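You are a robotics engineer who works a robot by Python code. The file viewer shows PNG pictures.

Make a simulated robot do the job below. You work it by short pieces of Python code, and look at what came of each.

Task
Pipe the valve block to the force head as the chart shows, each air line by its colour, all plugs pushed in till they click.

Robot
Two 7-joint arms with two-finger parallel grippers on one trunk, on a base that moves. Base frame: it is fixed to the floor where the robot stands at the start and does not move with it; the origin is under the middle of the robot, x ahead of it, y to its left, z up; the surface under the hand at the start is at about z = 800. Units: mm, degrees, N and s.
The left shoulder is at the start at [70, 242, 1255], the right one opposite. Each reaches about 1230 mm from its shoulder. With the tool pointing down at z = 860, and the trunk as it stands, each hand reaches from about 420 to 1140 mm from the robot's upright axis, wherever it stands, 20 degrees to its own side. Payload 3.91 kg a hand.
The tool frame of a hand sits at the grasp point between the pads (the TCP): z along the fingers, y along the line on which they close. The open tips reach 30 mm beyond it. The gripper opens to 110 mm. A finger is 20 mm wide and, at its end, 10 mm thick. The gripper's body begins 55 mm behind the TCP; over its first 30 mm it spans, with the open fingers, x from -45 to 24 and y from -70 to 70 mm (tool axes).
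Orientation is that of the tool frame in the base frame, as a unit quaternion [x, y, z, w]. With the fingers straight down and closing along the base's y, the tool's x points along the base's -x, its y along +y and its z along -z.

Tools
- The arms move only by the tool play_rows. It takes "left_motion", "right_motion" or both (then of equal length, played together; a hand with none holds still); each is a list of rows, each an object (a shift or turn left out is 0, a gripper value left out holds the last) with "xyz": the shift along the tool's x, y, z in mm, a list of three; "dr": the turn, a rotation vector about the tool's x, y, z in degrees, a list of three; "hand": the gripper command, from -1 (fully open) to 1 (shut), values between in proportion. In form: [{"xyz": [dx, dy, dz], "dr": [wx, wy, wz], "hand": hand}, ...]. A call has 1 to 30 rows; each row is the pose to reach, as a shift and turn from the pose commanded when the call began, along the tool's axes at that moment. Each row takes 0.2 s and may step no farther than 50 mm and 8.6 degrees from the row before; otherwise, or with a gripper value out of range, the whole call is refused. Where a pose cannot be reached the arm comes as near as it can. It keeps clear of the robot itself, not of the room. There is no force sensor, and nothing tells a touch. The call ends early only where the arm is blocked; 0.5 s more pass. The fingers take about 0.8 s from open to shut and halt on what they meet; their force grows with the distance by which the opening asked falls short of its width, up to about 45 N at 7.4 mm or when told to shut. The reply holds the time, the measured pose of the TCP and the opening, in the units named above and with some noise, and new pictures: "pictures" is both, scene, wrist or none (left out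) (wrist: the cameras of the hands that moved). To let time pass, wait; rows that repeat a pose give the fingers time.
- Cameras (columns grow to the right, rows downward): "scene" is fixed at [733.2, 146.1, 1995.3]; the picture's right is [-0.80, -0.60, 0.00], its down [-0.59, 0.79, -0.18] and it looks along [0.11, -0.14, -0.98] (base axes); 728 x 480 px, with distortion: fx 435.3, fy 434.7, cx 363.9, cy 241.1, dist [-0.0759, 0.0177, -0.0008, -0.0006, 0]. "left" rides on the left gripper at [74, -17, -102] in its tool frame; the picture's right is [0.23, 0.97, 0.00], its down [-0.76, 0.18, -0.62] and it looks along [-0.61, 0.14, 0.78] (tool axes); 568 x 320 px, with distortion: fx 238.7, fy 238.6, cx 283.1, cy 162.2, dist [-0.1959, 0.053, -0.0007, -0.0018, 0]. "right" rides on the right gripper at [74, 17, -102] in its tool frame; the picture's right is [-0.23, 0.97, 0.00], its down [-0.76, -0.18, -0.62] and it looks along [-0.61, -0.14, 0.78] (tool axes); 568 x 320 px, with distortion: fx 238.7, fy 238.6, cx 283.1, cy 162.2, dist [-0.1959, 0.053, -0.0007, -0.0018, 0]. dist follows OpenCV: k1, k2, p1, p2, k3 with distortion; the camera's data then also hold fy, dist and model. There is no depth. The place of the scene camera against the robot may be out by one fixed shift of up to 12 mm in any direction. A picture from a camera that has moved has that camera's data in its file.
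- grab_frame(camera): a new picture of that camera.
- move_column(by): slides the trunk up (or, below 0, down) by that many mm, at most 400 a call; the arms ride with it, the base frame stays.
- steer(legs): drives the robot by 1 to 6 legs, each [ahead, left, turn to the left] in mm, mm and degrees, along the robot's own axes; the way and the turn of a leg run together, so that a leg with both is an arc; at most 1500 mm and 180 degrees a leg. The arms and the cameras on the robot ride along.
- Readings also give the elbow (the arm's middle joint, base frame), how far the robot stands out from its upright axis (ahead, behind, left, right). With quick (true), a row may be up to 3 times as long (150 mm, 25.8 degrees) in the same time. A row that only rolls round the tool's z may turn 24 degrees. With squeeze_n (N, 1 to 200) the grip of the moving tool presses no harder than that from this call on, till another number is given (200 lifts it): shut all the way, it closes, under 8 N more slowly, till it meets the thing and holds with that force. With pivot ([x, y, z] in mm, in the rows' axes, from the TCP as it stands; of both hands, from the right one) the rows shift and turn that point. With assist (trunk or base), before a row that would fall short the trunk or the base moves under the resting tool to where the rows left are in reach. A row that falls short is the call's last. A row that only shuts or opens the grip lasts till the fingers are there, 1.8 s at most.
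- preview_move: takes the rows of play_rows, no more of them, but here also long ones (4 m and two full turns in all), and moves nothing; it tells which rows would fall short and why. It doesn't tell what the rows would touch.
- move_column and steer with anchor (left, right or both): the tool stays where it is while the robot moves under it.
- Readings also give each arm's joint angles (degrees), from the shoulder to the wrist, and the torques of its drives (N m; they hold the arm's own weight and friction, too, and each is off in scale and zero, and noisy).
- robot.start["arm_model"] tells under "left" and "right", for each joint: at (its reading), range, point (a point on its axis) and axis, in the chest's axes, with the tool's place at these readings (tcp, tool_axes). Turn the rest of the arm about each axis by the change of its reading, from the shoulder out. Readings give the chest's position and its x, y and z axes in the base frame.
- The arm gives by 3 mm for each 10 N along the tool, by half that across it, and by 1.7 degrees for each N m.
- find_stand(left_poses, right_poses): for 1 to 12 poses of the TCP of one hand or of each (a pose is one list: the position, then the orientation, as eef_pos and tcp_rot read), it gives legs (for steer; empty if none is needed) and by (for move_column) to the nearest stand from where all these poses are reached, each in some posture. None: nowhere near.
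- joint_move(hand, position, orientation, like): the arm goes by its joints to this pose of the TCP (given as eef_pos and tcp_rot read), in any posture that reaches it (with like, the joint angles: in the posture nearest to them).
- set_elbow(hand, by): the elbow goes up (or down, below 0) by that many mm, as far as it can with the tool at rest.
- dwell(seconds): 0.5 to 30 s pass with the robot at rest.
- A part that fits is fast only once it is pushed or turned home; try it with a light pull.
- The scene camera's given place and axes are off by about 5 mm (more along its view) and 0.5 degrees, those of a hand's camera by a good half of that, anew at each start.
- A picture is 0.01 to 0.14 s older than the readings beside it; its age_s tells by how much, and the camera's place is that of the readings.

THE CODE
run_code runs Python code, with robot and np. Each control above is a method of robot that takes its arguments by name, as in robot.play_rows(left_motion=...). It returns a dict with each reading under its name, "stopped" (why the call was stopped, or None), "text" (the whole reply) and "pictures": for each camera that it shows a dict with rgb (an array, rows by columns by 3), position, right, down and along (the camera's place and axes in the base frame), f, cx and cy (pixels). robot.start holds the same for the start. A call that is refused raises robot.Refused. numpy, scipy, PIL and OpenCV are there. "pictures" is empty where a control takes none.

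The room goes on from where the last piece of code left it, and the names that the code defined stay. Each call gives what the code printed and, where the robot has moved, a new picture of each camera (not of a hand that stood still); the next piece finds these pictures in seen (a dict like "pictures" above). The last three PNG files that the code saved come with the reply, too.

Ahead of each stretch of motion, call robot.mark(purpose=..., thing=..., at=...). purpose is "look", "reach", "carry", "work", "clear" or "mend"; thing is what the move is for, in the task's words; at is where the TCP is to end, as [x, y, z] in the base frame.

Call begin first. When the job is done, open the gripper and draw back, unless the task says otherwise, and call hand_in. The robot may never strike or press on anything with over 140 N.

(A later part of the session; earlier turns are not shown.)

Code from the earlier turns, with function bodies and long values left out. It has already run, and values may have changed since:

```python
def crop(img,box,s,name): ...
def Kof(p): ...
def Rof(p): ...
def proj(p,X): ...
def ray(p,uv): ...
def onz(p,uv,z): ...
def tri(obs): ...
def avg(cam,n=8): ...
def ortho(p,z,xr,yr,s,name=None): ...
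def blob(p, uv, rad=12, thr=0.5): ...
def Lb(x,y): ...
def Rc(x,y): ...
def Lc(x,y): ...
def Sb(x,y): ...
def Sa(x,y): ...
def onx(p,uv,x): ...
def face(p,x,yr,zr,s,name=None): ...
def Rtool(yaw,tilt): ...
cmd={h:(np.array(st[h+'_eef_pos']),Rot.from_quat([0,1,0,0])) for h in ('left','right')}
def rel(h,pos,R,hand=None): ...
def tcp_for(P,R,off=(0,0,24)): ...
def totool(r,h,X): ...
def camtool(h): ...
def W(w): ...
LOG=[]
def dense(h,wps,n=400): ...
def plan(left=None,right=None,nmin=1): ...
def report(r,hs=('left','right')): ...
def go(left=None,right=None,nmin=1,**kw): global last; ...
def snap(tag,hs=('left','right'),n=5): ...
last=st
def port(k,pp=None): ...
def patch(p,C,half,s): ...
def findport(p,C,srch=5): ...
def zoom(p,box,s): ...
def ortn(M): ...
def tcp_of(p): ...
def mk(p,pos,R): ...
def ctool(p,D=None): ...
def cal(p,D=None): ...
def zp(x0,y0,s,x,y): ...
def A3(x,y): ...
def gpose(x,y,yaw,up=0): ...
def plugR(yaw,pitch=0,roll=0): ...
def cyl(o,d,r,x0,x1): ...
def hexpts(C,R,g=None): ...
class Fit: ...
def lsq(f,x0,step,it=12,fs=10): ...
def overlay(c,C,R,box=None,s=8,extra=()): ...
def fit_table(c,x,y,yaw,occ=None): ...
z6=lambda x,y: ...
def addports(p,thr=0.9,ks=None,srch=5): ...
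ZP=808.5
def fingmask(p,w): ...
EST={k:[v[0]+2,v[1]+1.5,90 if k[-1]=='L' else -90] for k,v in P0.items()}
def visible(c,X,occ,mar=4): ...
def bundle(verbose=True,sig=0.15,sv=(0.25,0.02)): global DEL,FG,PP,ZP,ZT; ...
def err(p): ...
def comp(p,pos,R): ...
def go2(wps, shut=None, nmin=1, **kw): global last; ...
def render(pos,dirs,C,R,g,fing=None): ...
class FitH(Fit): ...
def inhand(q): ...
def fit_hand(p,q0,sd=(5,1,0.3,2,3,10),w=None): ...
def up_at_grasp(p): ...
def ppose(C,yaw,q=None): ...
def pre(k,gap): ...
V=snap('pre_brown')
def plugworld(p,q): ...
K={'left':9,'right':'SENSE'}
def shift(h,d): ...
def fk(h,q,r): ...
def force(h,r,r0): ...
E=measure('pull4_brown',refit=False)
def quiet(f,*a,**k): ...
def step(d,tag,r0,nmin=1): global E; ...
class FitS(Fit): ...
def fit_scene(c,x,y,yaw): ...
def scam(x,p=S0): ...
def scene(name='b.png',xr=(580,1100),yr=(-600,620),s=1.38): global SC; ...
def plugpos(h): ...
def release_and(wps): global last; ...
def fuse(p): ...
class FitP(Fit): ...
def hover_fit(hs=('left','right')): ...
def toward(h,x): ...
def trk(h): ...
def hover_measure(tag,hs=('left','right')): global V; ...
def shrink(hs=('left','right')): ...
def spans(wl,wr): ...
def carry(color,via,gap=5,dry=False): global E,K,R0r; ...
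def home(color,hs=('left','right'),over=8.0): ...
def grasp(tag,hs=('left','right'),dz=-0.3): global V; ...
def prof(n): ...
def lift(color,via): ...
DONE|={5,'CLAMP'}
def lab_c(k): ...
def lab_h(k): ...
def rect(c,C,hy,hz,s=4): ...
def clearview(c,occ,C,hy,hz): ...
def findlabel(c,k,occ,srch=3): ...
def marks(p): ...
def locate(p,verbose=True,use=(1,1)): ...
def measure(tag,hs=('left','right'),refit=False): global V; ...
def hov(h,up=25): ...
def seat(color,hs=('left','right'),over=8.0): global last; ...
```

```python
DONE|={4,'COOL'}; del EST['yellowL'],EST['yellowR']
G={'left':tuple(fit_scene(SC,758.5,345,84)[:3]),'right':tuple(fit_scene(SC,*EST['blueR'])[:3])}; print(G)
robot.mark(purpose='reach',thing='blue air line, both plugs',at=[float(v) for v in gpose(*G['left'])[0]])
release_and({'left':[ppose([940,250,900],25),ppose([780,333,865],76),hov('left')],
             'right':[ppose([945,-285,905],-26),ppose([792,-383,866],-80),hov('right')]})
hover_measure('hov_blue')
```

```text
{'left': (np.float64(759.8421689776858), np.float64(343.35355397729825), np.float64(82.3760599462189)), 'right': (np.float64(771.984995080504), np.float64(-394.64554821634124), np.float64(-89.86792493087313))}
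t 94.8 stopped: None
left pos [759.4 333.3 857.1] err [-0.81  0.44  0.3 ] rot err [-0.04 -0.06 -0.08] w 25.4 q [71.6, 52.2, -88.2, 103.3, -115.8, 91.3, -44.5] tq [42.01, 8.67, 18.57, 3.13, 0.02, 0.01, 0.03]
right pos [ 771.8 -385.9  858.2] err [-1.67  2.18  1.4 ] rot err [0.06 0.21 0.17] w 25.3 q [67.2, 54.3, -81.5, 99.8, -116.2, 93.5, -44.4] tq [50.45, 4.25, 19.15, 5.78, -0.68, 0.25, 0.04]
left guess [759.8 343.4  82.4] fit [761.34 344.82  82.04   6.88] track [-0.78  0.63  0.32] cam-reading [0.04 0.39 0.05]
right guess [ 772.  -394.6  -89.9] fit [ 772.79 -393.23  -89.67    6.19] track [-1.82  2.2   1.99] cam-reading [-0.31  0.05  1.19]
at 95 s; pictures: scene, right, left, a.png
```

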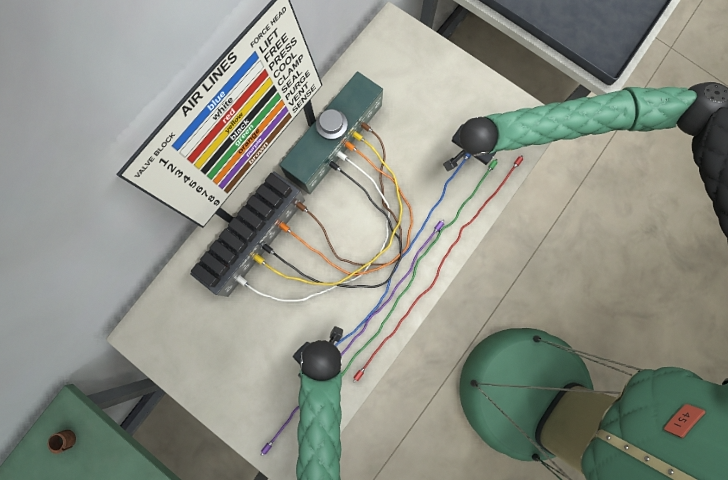

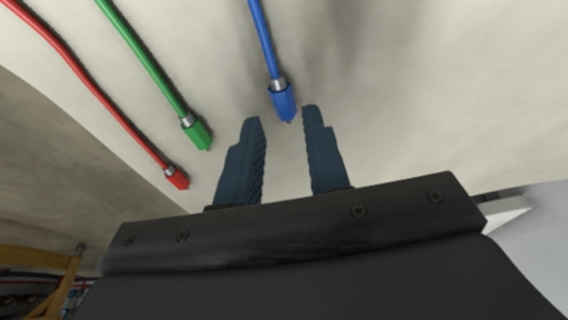

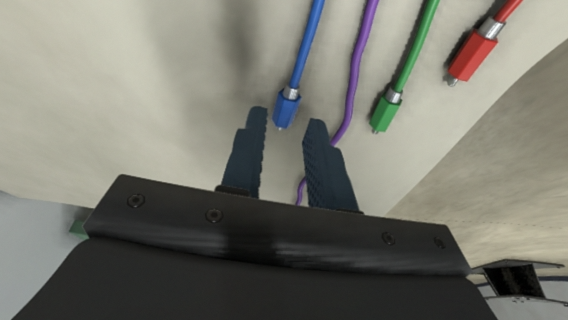

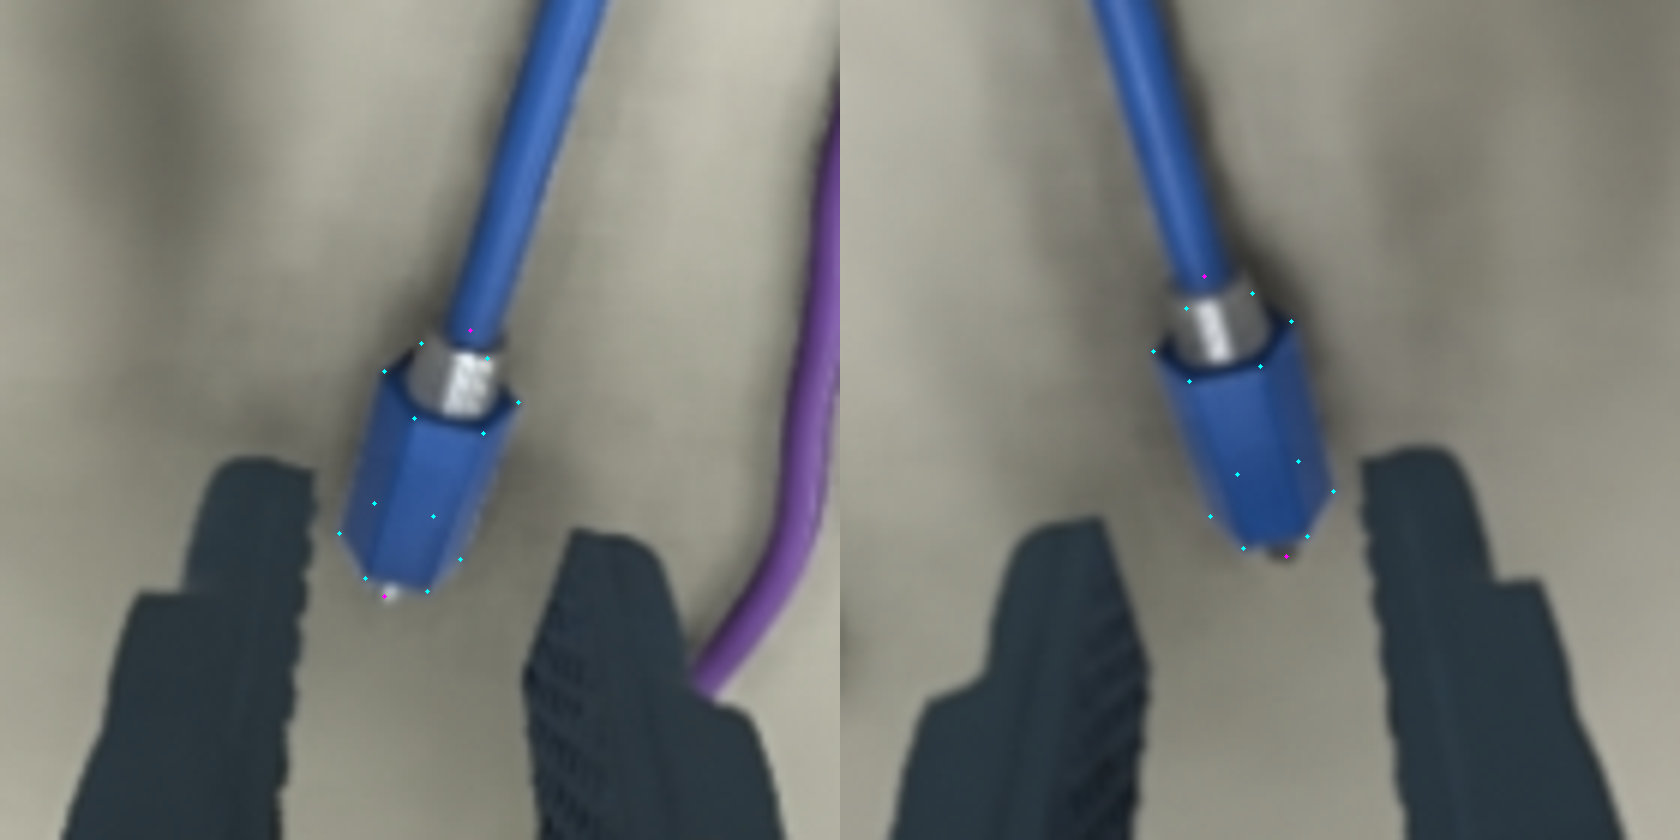

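```python
grasp('grip_blue',dz=-0.5)
```

```text
t 96.2 stopped: None
left pos [757.4 336.5 833.5] err [-3.54  0.8   1.02] rot err [0.08 0.11 0.2 ] w 14.2 q [70.1, 51.9, -88.8, 102.2, -117.0, 89.6, -44.7] tq [42.44, 7.61, 18.29, 4.35, 0.23, 0.06, 0.06]
right pos [ 771.5 -385.4  833.6] err [-3.06  1.47  2.79] rot err [-0.07 -0.05 -0.12] w 14.2 q [65.7, 53.7, -82.0, 98.7, -117.7, 91.7, -43.6] tq [49.23, 4.65, 18.39, 6.38, -0.64, 0.19, -0.12]
left miss [-1.87  0.06  0.12] q [ 0.13  0.04 -0.08  0.25  0.67  0.26] 4.6
right miss [-1.2  -0.54  0.59] q [-0.62 -0.22 -0.57 -0.12  0.01 -1.07] 5.6
at 96 s; pictures: scene, right, left, a.png
```

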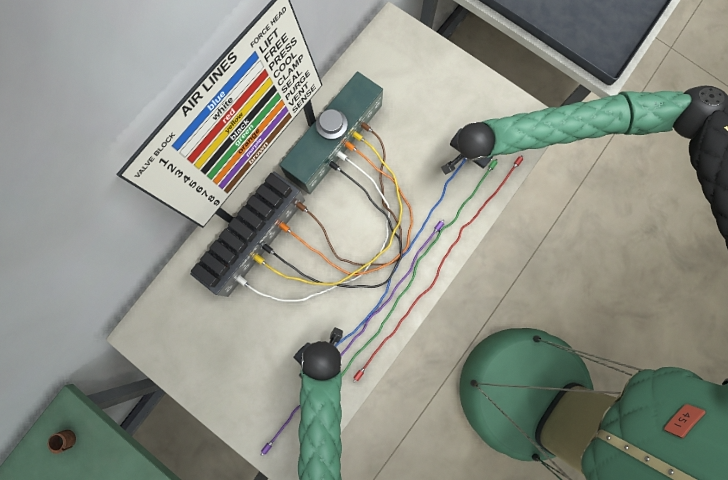

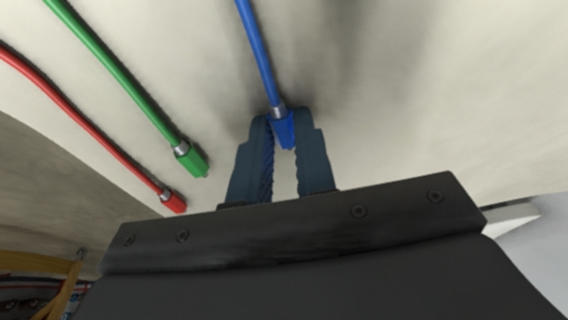

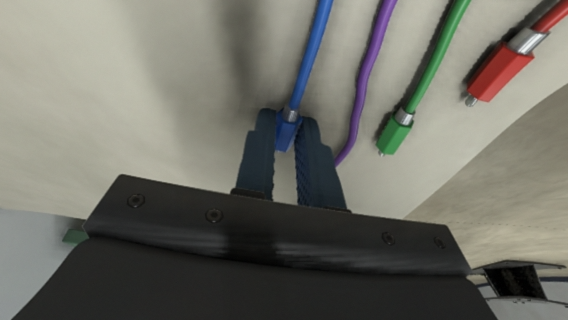

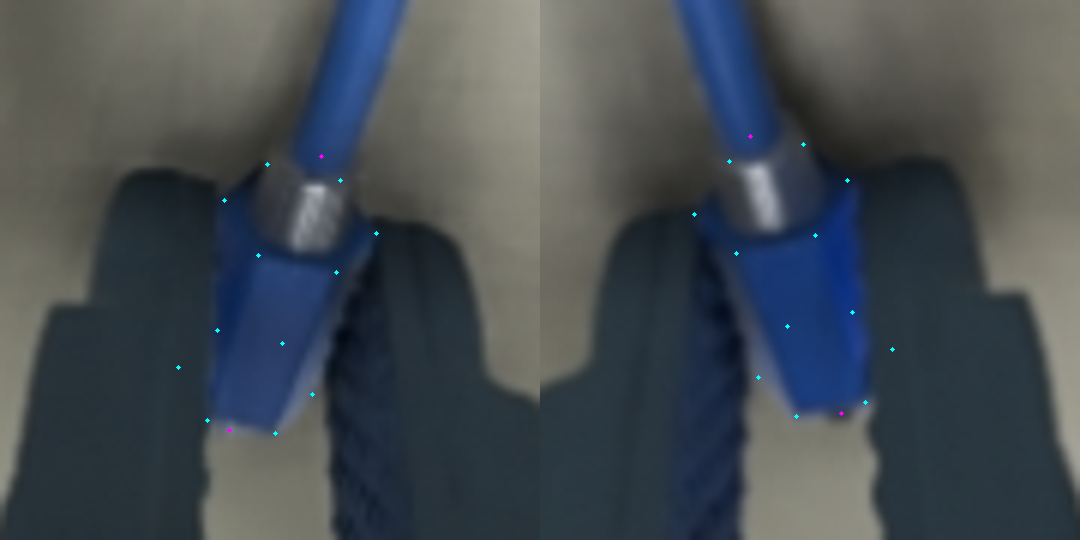

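```python
TRK={'left':np.array([-1.2,1.0,1.3]),'right':np.array([-1.2,1.2,1.6])}
carry('blue',{'left':[([742,341,870],84),([738,336,935],82),([850,335,955],66),([945,322,925],26),([998,310,875],0),([1020,307.5,852],0)],
               'right':[([748,-388,870],-88),([738,-382,935],-84),([850,-335,955],-66),([945,-190,928],-24),([998,-97,878],0),([1020,-88,853],0)]})
scene()
```

```text
span 740 [736. 729. 723. 713. 699. 683. 661. 636. 608. 578. 547. 515. 480. 443. 413. 397. 395. 395.]
t 100.9 stopped: None
left pos [1024.3  308.9  870.1] err [-1.12  1.49  0.43] rot err [0.1  0.02 0.13] w 14.1 q [75.9, 35.8, -86.3, 66.4, -108.1, 67.2, -146.5] tq [56.76, 4.9, 17.23, 1.55, 0.17, -0.21, 0.1]
right pos [1024.7  -86.5  871.5] err [-1.46  1.45  1.64] rot err [ 0.02  0.13 -0.11] w 14.2 q [75.4, 20.7, -85.2, 63.6, -113.9, 71.6, -134.2] tq [72.0, -2.64, 17.2, 4.84, -0.46, -0.13, -0.07]
  locate left 2 3 [-0.76 -0.08 -0.72  0.01  0.01 -0.  ] rms 0.09
left tip-port [-4.69  0.08 -0.92] axis [0.2  0.64] track [-0.87  0.97  0.14] q [ 0.13  0.04 -0.08  0.25  0.67  0.26]
  locate right 3 8 [ 0.32 -0.91 -1.36  0.1  -0.   -0.08] rms 0.08
right tip-port [-4.84  0.59 -0.8 ] axis [-0.23  0.  ] track [-1.04  1.88  0.8 ] q [-0.62 -0.22 -0.57 -0.12  0.01 -1.07]
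left refit [ 0.01 -0.06  0.03  0.44 -0.07  3.05] 3.8
right refit [-0.66  0.01 -0.4  -0.22 -0.09 -0.89] 3.4
at 101 s; pictures: scene, right, left, a.png, b.png
```

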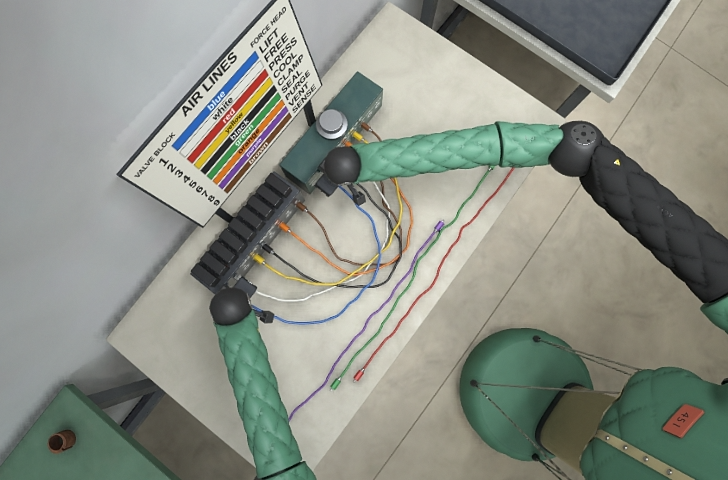

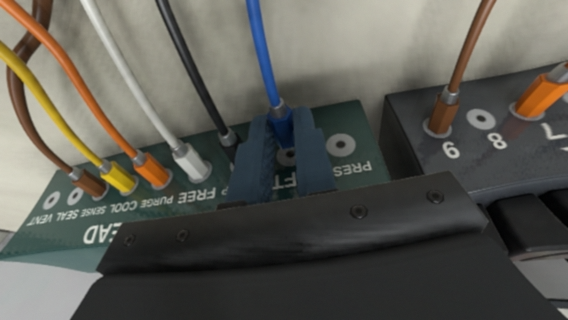

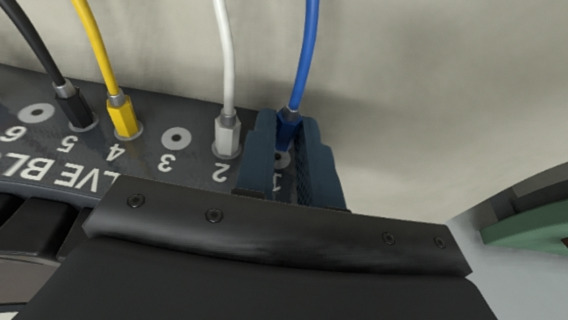

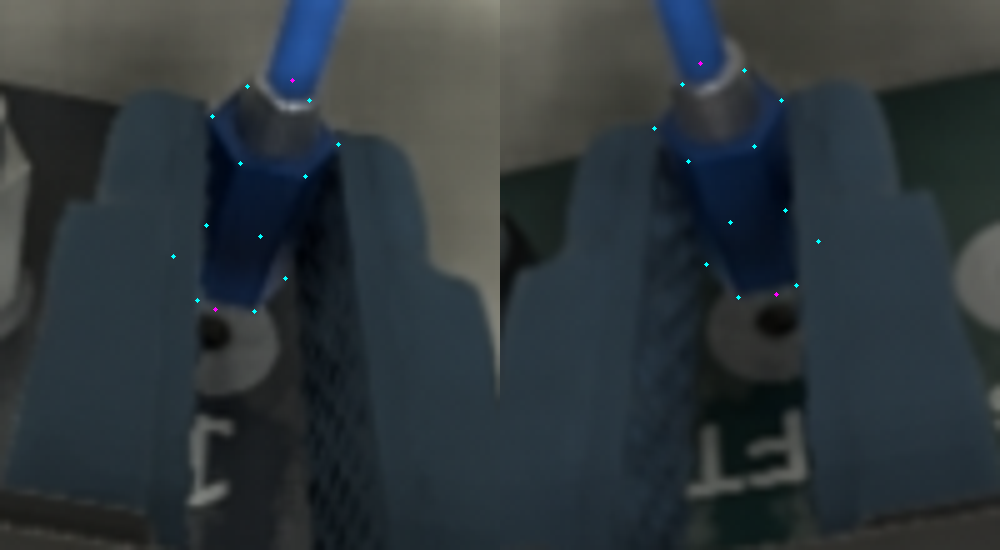

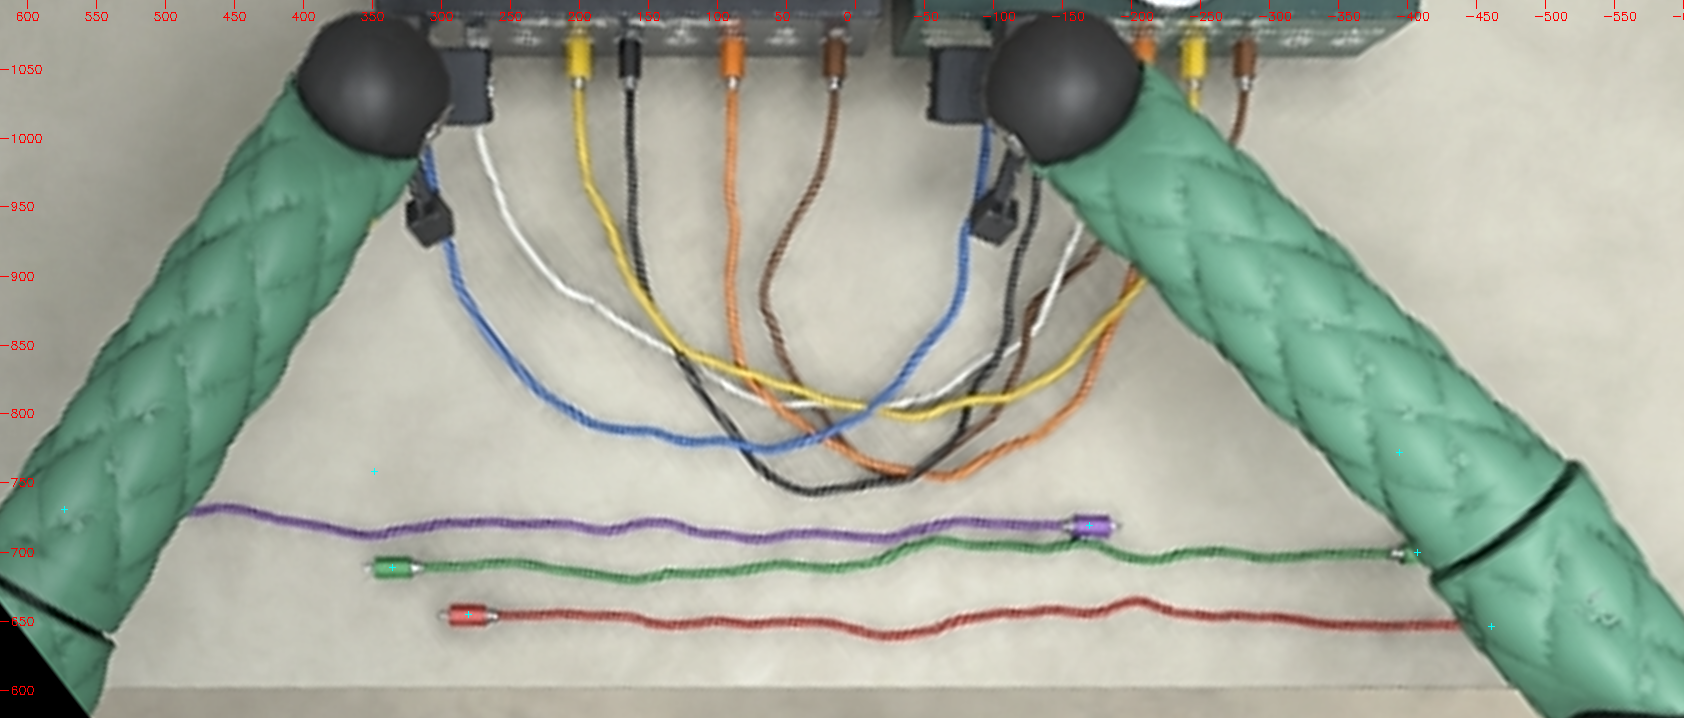

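```python
AIM={'left':np.array([0.1,-0.3]),'right':np.array([0.0,-0.2])}
seat('blue'); print({h:round(E[h][0]+1.25*E[h][2],2) for h in E})
```

```text
None {'left': array([3.8 , 0.15, 0.43]), 'right': array([ 3.54, -0.27,  0.25])} [array([ 9.6,  0.1, -1.7]), array([ 5.6, -0.2,  1.5])]
103.1 stop None | left E [8.97 0.31 0.59] trk -8.4 F [17.9 -1.2  5.2] | right E [ 9.07 -0.29  0.14] trk -8.3 F [16.5  0.8  1.9] chest 9.9
104.0 stop None | left E [9.21 0.26 0.45] trk 1.0 F [-5.4 -0.7  0.4] | right E [ 9.09 -0.36  0.22] trk 0.8 F [-2.7 -0.6 -2.1] chest 17.3
creep {'left': array([-0.24,  0.05,  0.14]), 'right': array([-0.02,  0.06, -0.08])}
{'left': np.float64(9.77), 'right': np.float64(9.37)}
at 104 s; pictures: scene, right, left, a.png
```

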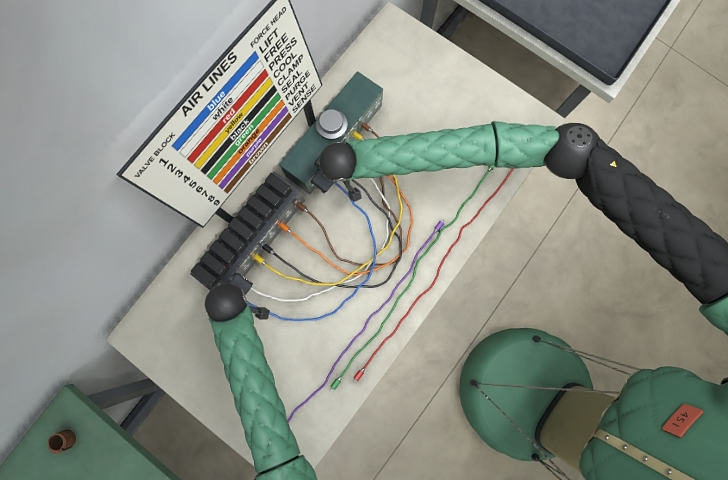

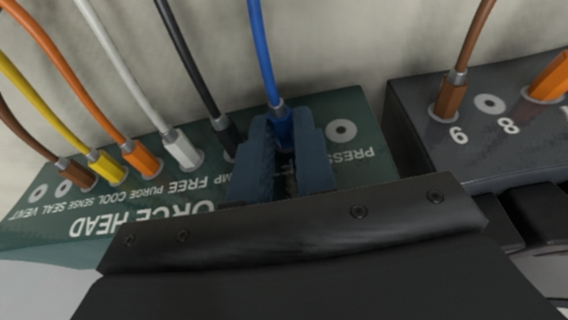

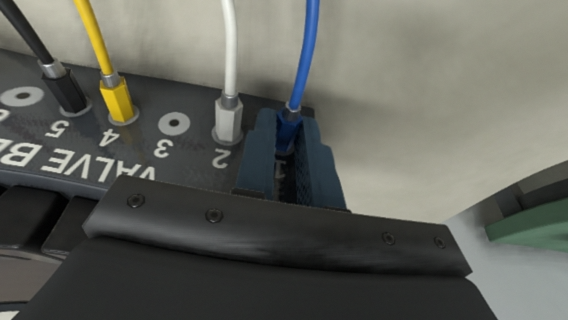

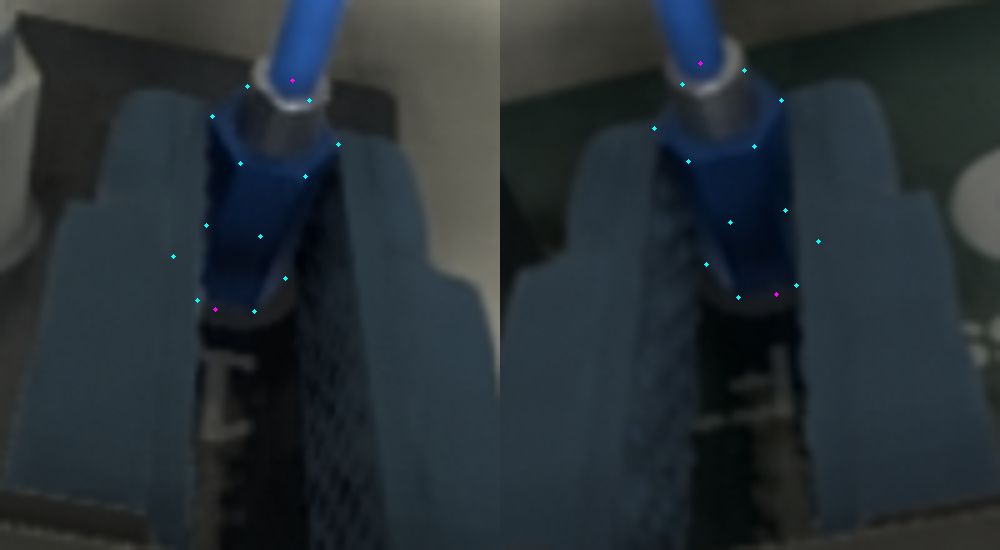

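```python
DONE|={1,'LIFT'}; del EST['blueL'],EST['blueR']
G={'left':tuple(EST['greenL']),'right':tuple(EST['greenR'])}; print(G)
robot.mark(purpose='reach',thing='green air line, both plugs',at=[float(v) for v in gpose(*G['left'])[0]])
release_and({'left':[ppose([920,318,900],28),(*ppose([712,333,865],82),W(22)),hov('left')],
             'right':[ppose([925,-190,905],-26),ppose([722,-390,866],-80),hov('right')]})
hover_measure('hov_green')
ortho(fuse(V['left'])[0],ZP-2,(640,750),(270,400),7,'b.png');
```

```text
{'left': (np.float64(688.8409545337762), np.float64(335.47739411588884), 90.51367608493317), 'right': (np.float64(699.3638248527906), np.float64(-407.0148035514182), -88.43340130990669)}
t 108.6 stopped: None
left pos [689.  323.7 858.3] err [-1.42 -1.21  1.5 ] rot err [ 0.26  0.12 -0.17] w 23.3 q [68.8, 55.4, -87.2, 111.8, -115.6, 94.5, -31.9] tq [38.56, 9.26, 17.17, 5.01, 0.14, 0.46, -0.07]
right pos [ 700.  -401.2  858.8] err [-0.63 -0.75  2.  ] rot err [0.06 0.25 0.2 ] w 25.4 q [65.0, 60.7, -82.1, 109.4, -117.1, 92.7, -42.0] tq [43.91, 5.15, 18.88, 6.5, -0.57, 0.26, -0.01]
left guess [688.8 335.5  90.5] fit [690.71 336.89  90.67   6.45] track [-1.22 -0.58  1.93] cam-reading [0.39 1.27 0.87]
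right guess [ 699.4 -407.   -88.4] fit [ 699.74 -406.61  -89.79    6.07] track [-1.17 -0.56  1.71] cam-reading [-1.08  0.39 -0.58]
at 109 s; pictures: scene, right, left, a.png, b.png
```

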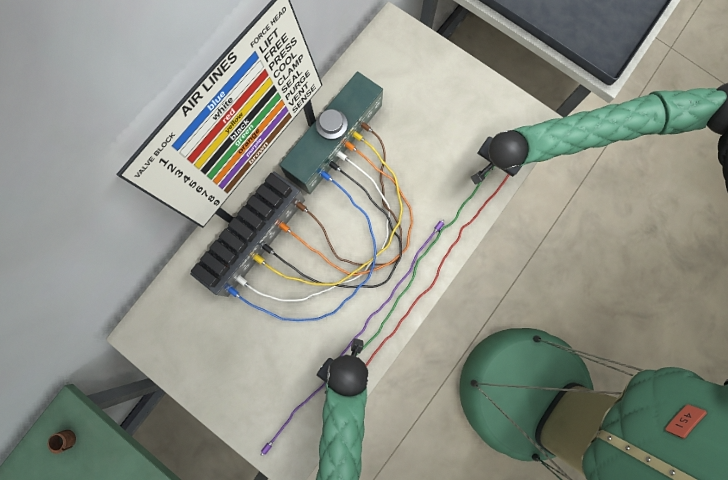

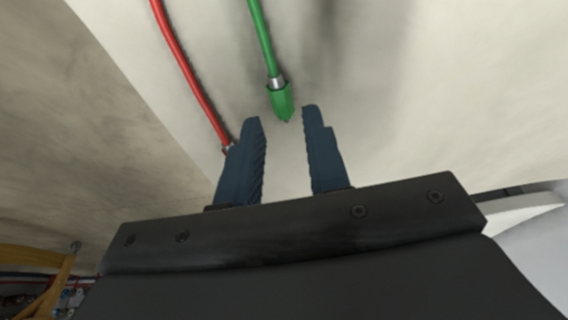

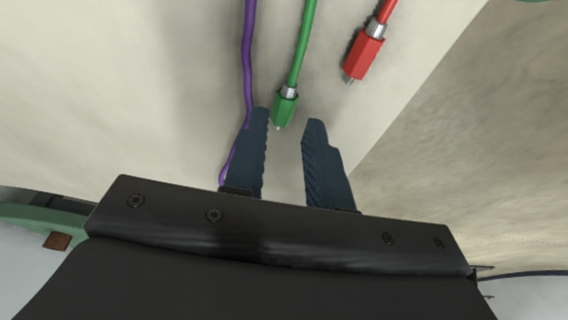

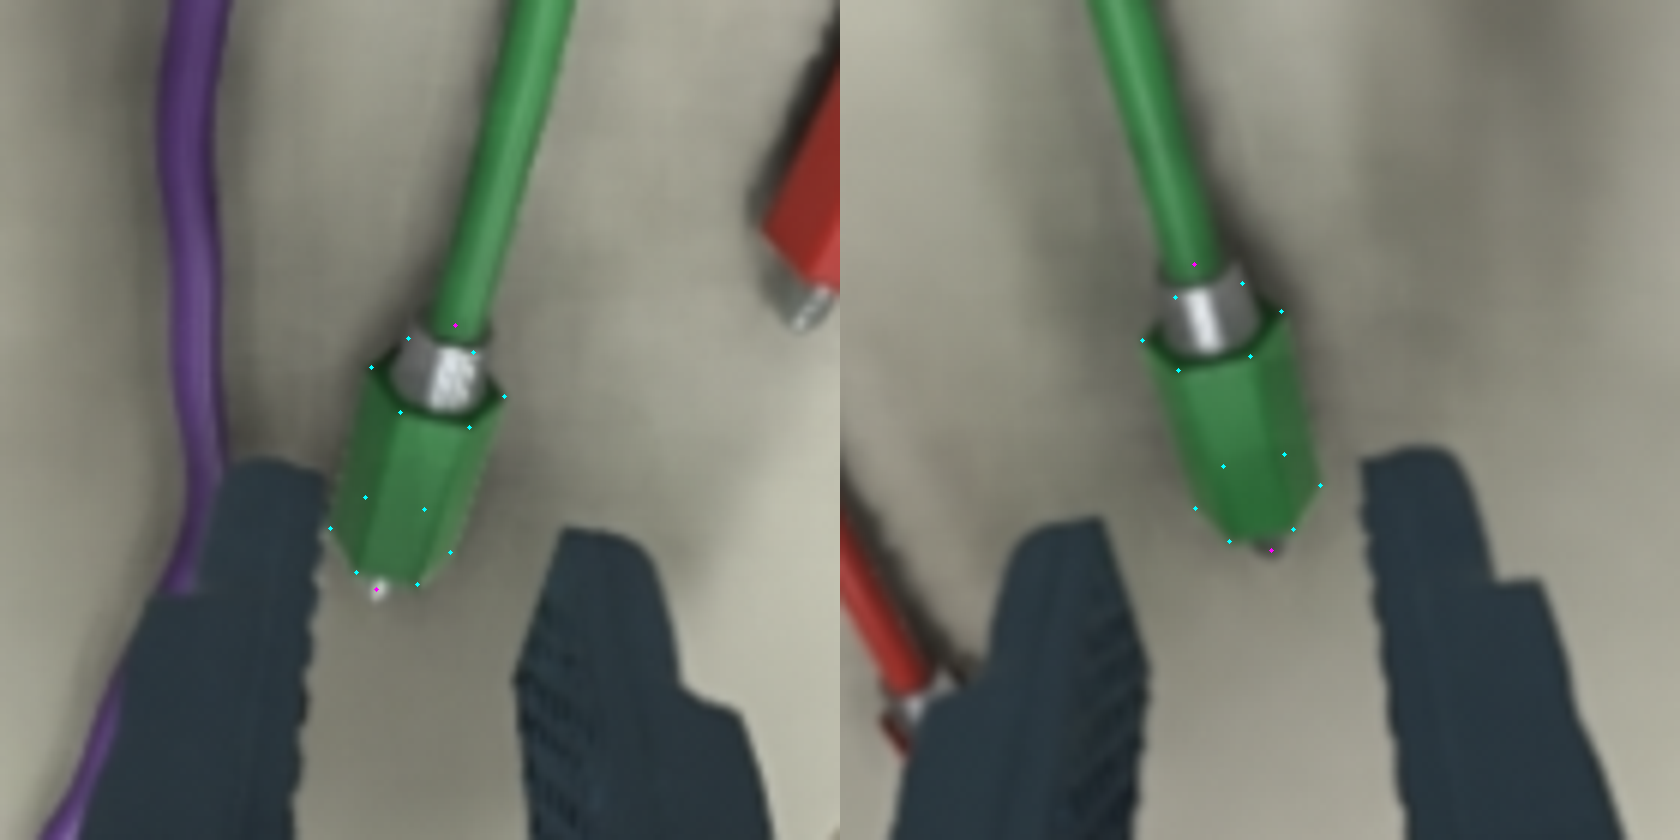

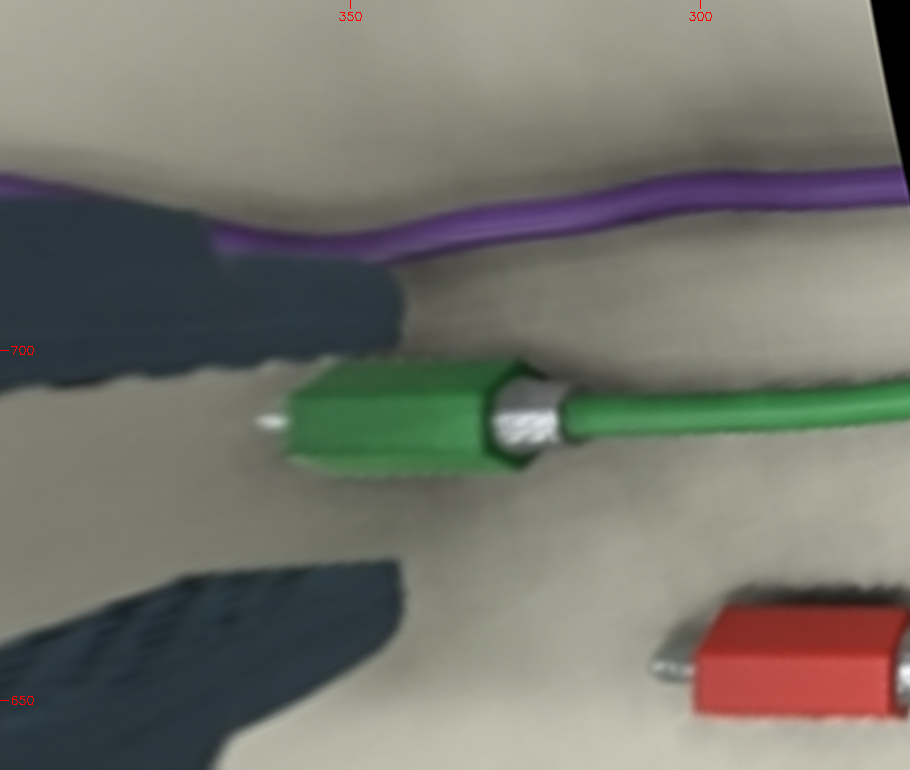

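```python
G['left']=(G['left'][0]-1.0,G['left'][1]-1.2,G['left'][2])
grasp('grip_green',dz=-0.3)
```

```text
t 110.2 stopped: None
left pos [688.5 327.7 831.7] err [-2.53  0.01  0.63] rot err [ 0.22 -0.01 -0.16] w 14.3 q [67.1, 55.3, -87.7, 110.5, -117.1, 92.3, -31.7] tq [38.45, 9.31, 17.36, 4.83, 0.09, -0.05, -0.02]
right pos [ 699.6 -397.   833.8] err [-1.28  0.48  2.5 ] rot err [-0.17 -0.11  0.14] w 14.3 q [63.5, 59.8, -82.6, 108.4, -118.6, 91.4, -39.7] tq [44.09, 5.22, 18.39, 6.28, -0.53, 0.18, 0.13]
left miss [-1.19  1.14 -1.31] q [ 0.05  0.07  0.72 -0.42  1.45 -0.45] 5.0
right miss [-0.79  1.37  0.57] q [ 0.89 -0.05 -0.45  0.34  0.35  0.89] 4.9
at 110 s; pictures: scene, right, left, a.png
```

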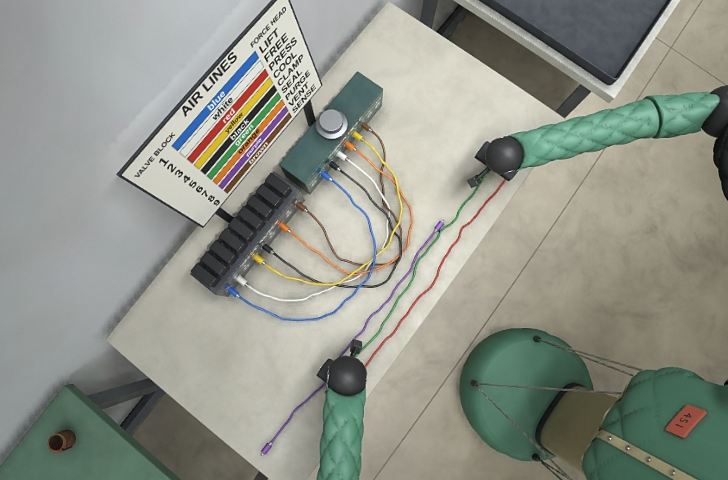

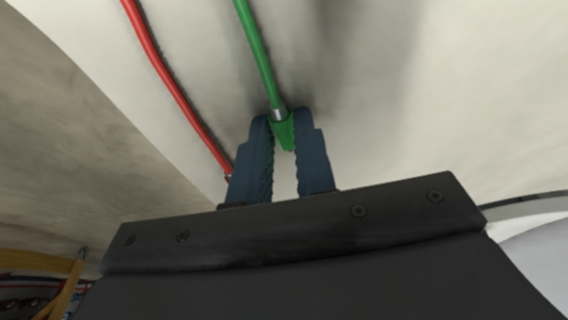

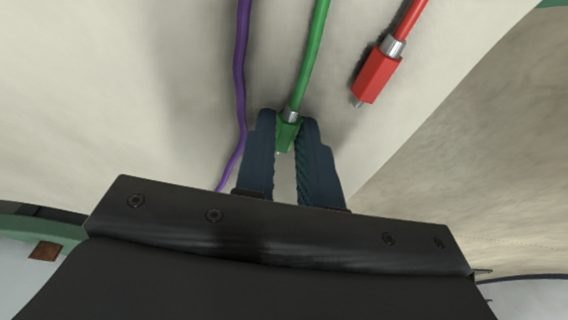

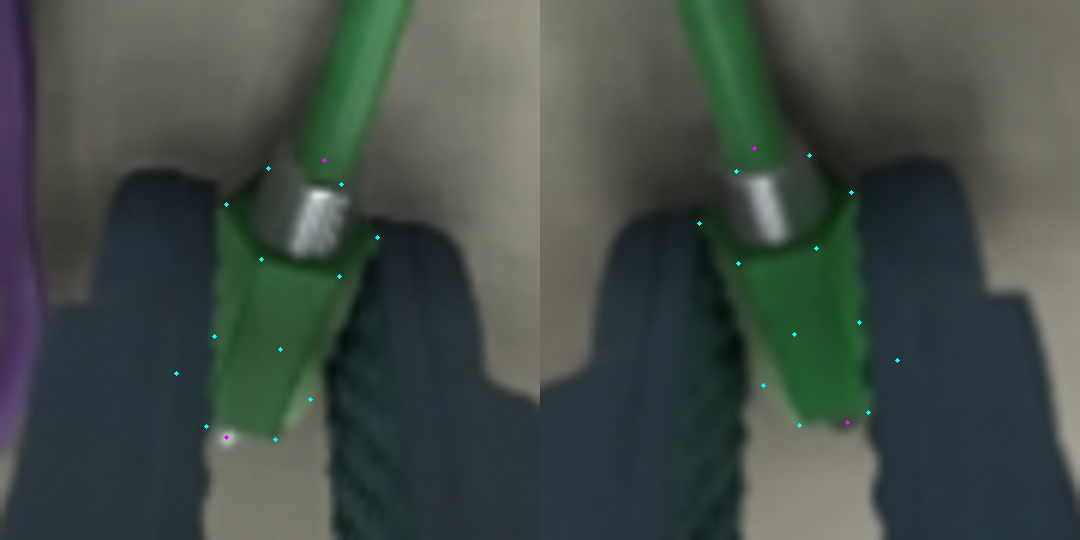

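```python
carry('green',{'left':[([690,330,870],90),([730,322,938],82),([850,290,955],64),([945,195,928],24),([998,134,878],0),([1020,127.5,853],0)],
               'right':[([699,-402,870],-88),([735,-398,938],-82),([850,-385,955],-64),([945,-340,925],-24),([998,-307,877],0),([1020,-304,853],0)]})
scene()
```

```text
span 742 [738. 731. 726. 718. 705. 690. 670. 648. 622. 595. 566. 537. 507. 474. 447. 433. 431. 431.]
t 114.3 stopped: None
left pos [1023.   129.6  872.2] err [-2.5   2.17  3.33] rot err [ 0.24  0.02 -0.08] w 14.3 q [77.2, 24.2, -88.3, 65.4, -111.1, 69.8, -135.4] tq [58.01, 1.48, 16.26, 2.34, 0.28, -0.52, 0.08]
right pos [1024.1 -301.2  871.2] err [-0.55  2.85  1.46] rot err [0.   0.26 0.  ] w 14.3 q [74.2, 35.2, -82.7, 66.6, -110.2, 69.3, -146.7] tq [66.48, 0.63, 17.81, 5.7, -0.68, 0.1, 0.02]
  locate left 3 6 [ 0.48 -1.02 -1.3  -0.1   0.02 -0.04] rms 0.08
left tip-port [-4.6  -0.22  1.25] axis [-0.52  1.47] track [-0.8   0.92  1.97] q [ 0.05  0.07  0.72 -0.42  1.45 -0.45]
  locate right 0 3 [ 0.51  0.22 -1.27 -0.    0.01 -0.02] rms 0.06
right tip-port [-5.33  1.93  0.  ] axis [0.42 0.09] track [-1.41  2.99  1.61] q [ 0.89 -0.05 -0.45  0.34  0.35  0.89]
left refit [ 0.14  0.04  0.85 -0.64  1.    2.15] 3.0
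right refit [ 0.98 -0.02 -0.4  -0.14 -0.41 -1.65] 3.0
at 114 s; pictures: scene, right, left, a.png, b.png
```

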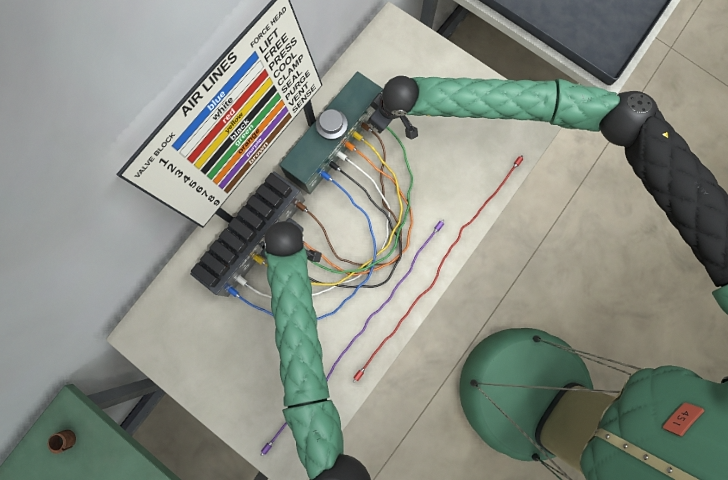

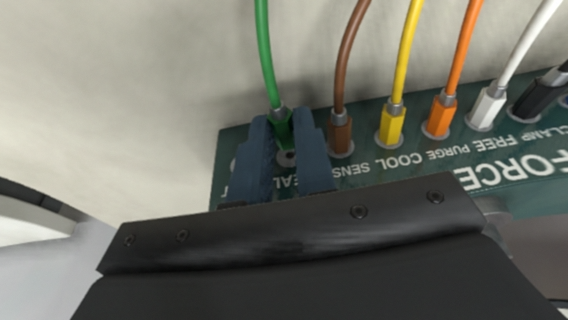

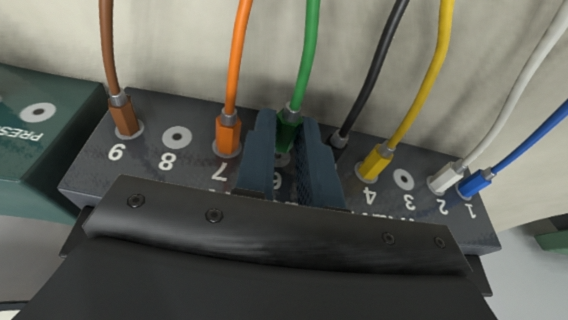

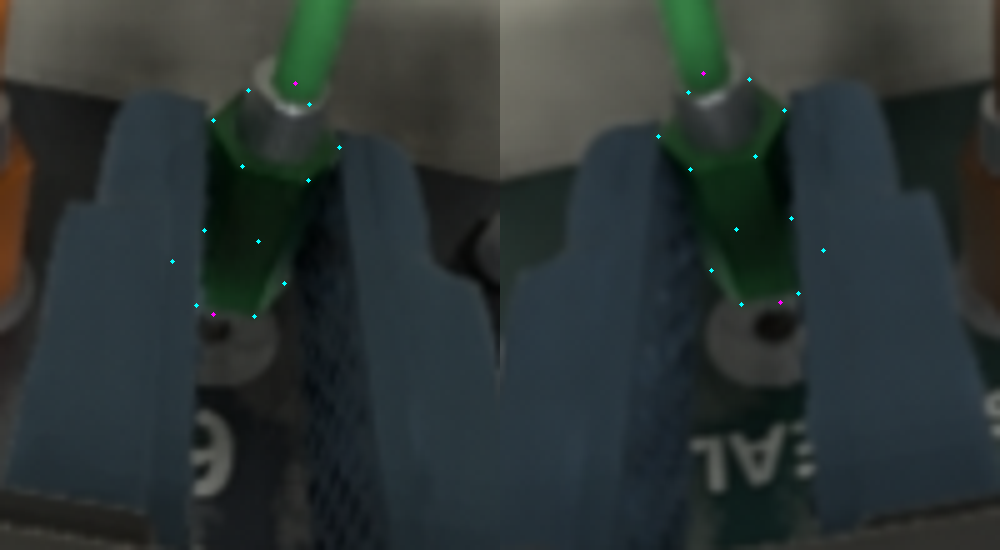

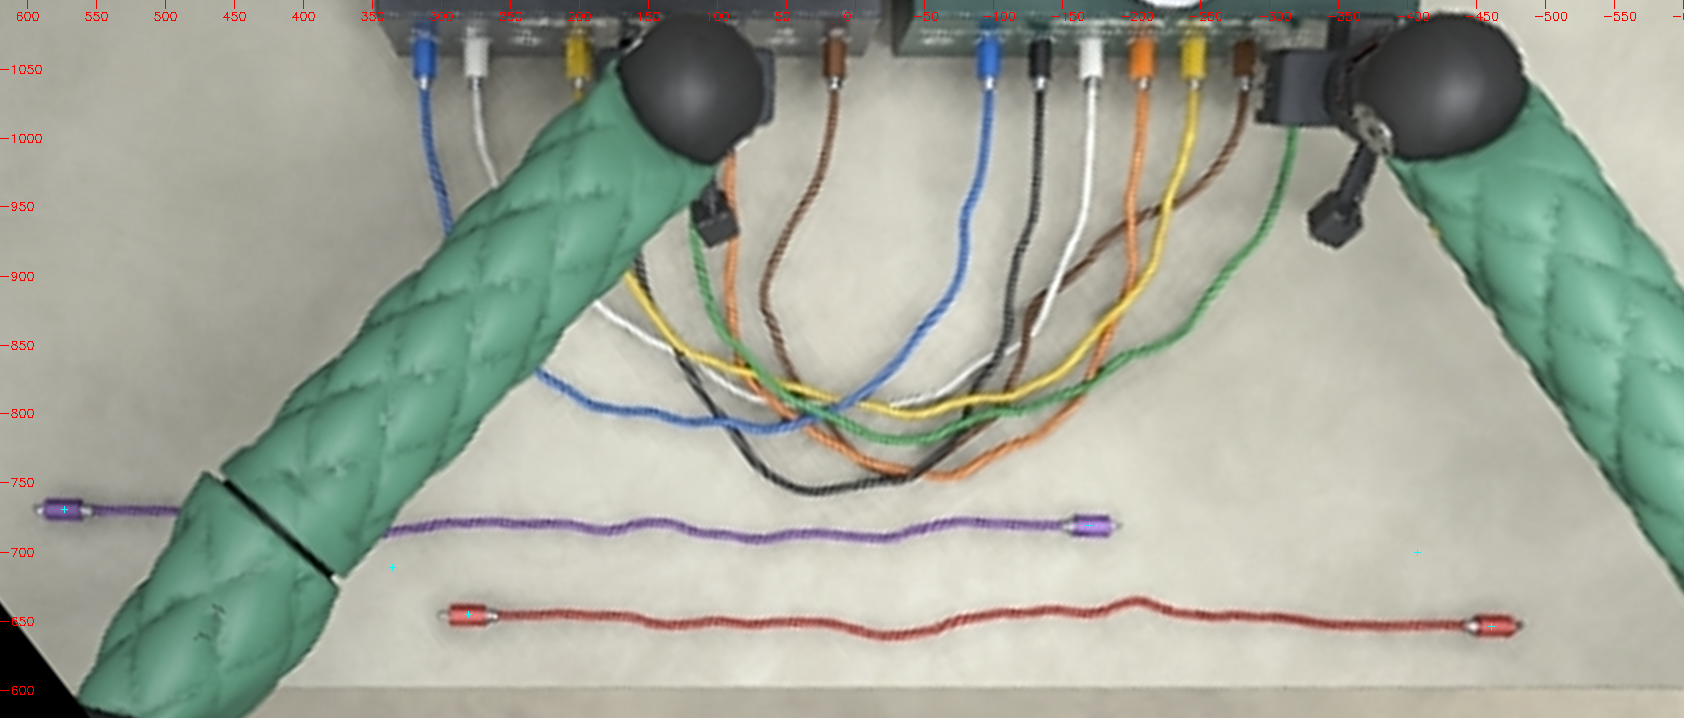

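```python
AIM={'left':np.array([0.0,0.2]),'right':np.array([0.3,-0.1])}
seat('green'); print({h:round(E[h][0]+1.25*E[h][2],2) for h in E},{h:(list(V[h]['ports']),list(V[h]['labels'])) for h in V})
```

```text
None {'left': array([ 4.26, -0.06, -0.55]), 'right': array([4.34, 0.34, 0.47])} [array([ 5. , -1. ,  1.9]), array([ 9.3, -1.5, -1.2])]
116.7 stop None | left E [10.18 -0.01 -0.57] trk -7.2 F [22.5 -1.1 -3.5] | right E [9.48 0.51 0.01] trk -7.9 F [18.5 -2.1  2.4] chest 8.4
117.7 stop None | left E [10.18 -0.04 -0.49] trk 0.8 F [-5.6 -1.6 -2.6] | right E [9.18 0.39 0.21] trk 0.6 F [ 2.8 -0.7 -3.4] chest 15.3
creep {'left': array([-0.  ,  0.03, -0.08]), 'right': array([ 0.3 ,  0.12, -0.2 ])}
{'left': np.float64(9.57), 'right': np.float64(9.45)} {'left': ([3, 8], [1, 2, 3, 4, 8, 9]), 'right': ([], ['FREE', 'PURGE', 'COOL'])}
at 118 s; pictures: scene, right, left, a.png
```

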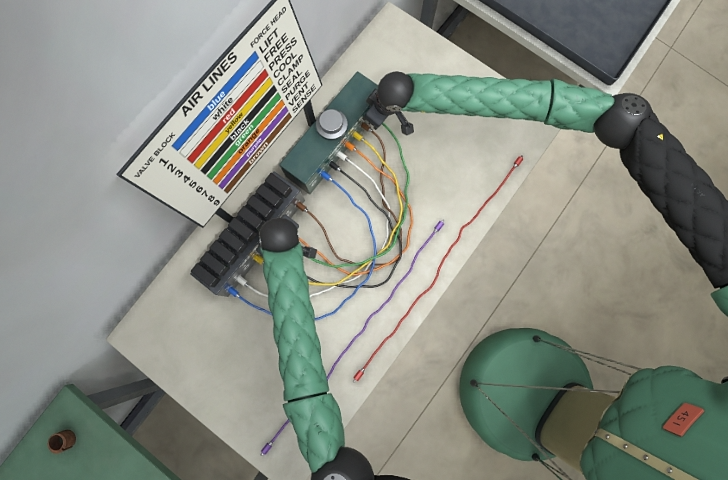

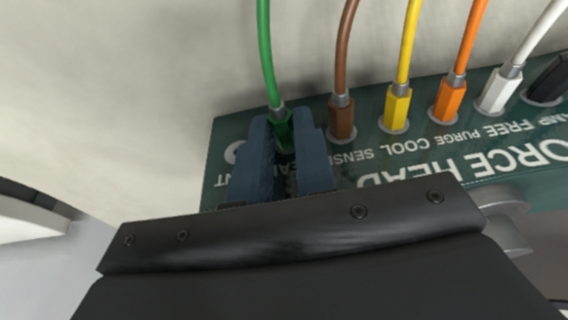

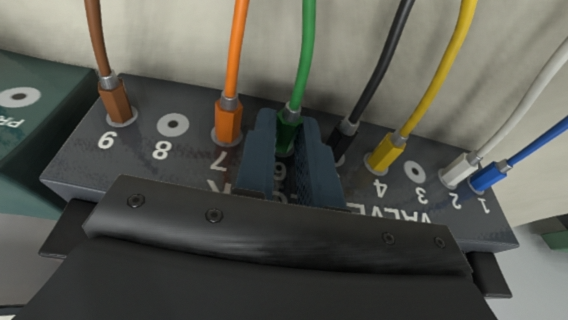

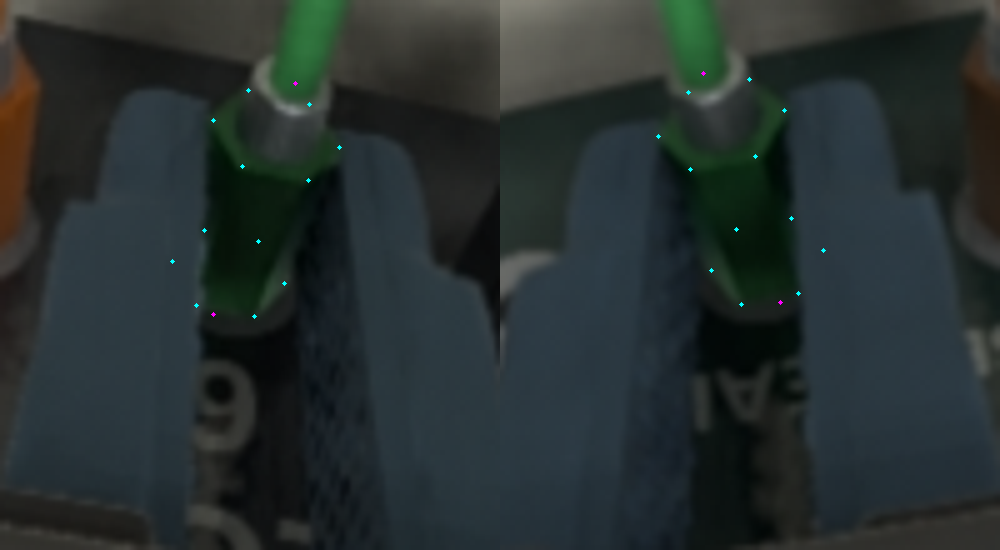

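```python
DONE|={6,'SEAL'}; del EST['greenL'],EST['greenR']
G={'left':tuple(EST['purpleL']),'right':tuple(fit_scene(SC,*EST['purpleR'])[:3])}; print(G)
wp={'left':[ppose([935,270,905],25),ppose([755,545,866],82),hov('left')],
    'right':[ppose([925,-262,900],-26),ppose([742,-178,866],-82),hov('right')]}
rows,_=plan(wp['left'],wp['right']); pv=robot.preview_move(left_motion=rows['left'],right_motion=rows['right']); print(pv['text'])
if pv['every row is in reach']:
    robot.mark(purpose='reach',thing='purple air line, both plugs',at=[float(v) for v in gpose(*G['left'])[0]])
    release_and(wp)
    hover_measure('hov_purple')
```

```text
{'left': (np.float64(731.0332933606802), np.float64(573.2976852649597), 89.82467657625381), 'right': (np.float64(719.0114088522716), np.float64(-170.30789671014466), np.float64(-91.24673116058877))}
every row is in reach
at 118 s; pictures: scene
```

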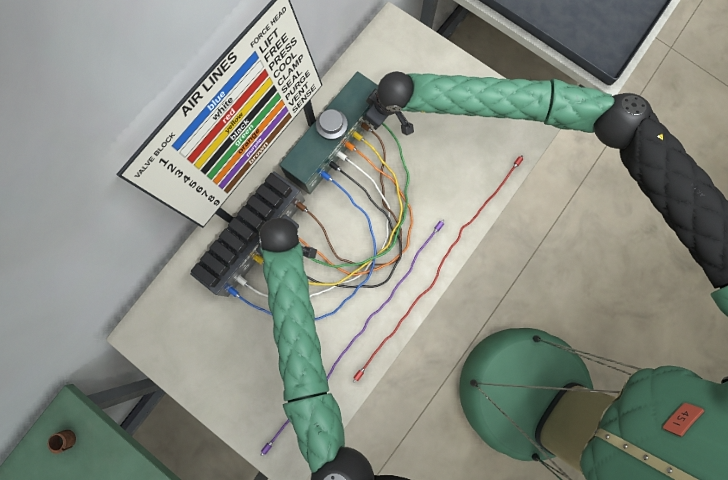

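```python
robot.mark(purpose='reach',thing='purple air line, both plugs',at=[float(v) for v in gpose(*G['left'])[0]])
release_and(wp)
hover_measure('hov_purple')
```

```text
t 122.6 stopped: None
left pos [731.  561.7 859. ] err [-1.51 -1.03  2.2 ] rot err [-0.07  0.06 -0.23] w 25.3 q [69.6, 68.3, -86.4, 99.1, -114.0, 84.4, -56.2] tq [33.86, 12.25, 19.3, 1.89, 0.19, -0.08, -0.03]
right pos [ 720.  -161.8  859.2] err [-0.7   1.94  2.4 ] rot err [-0.18  0.22 -0.09] w 25.4 q [64.4, 38.7, -80.3, 105.8, -117.5, 103.5, -23.8] tq [53.65, 0.37, 18.48, 8.66, -0.55, 0.28, 0.07]
left guess [731.  573.3  89.8] fit [732.28 573.75  88.98   7.24] track [-1.85 -0.61  2.27] cam-reading [-0.69  0.83  0.15]
right guess [ 719.  -170.3  -91.2] fit [ 719.7  -168.53  -91.05    4.71] track [-1.04  1.91  2.33] cam-reading [-0.69 -0.06 -0.12]
at 123 s; pictures: scene, right, left, a.png
```

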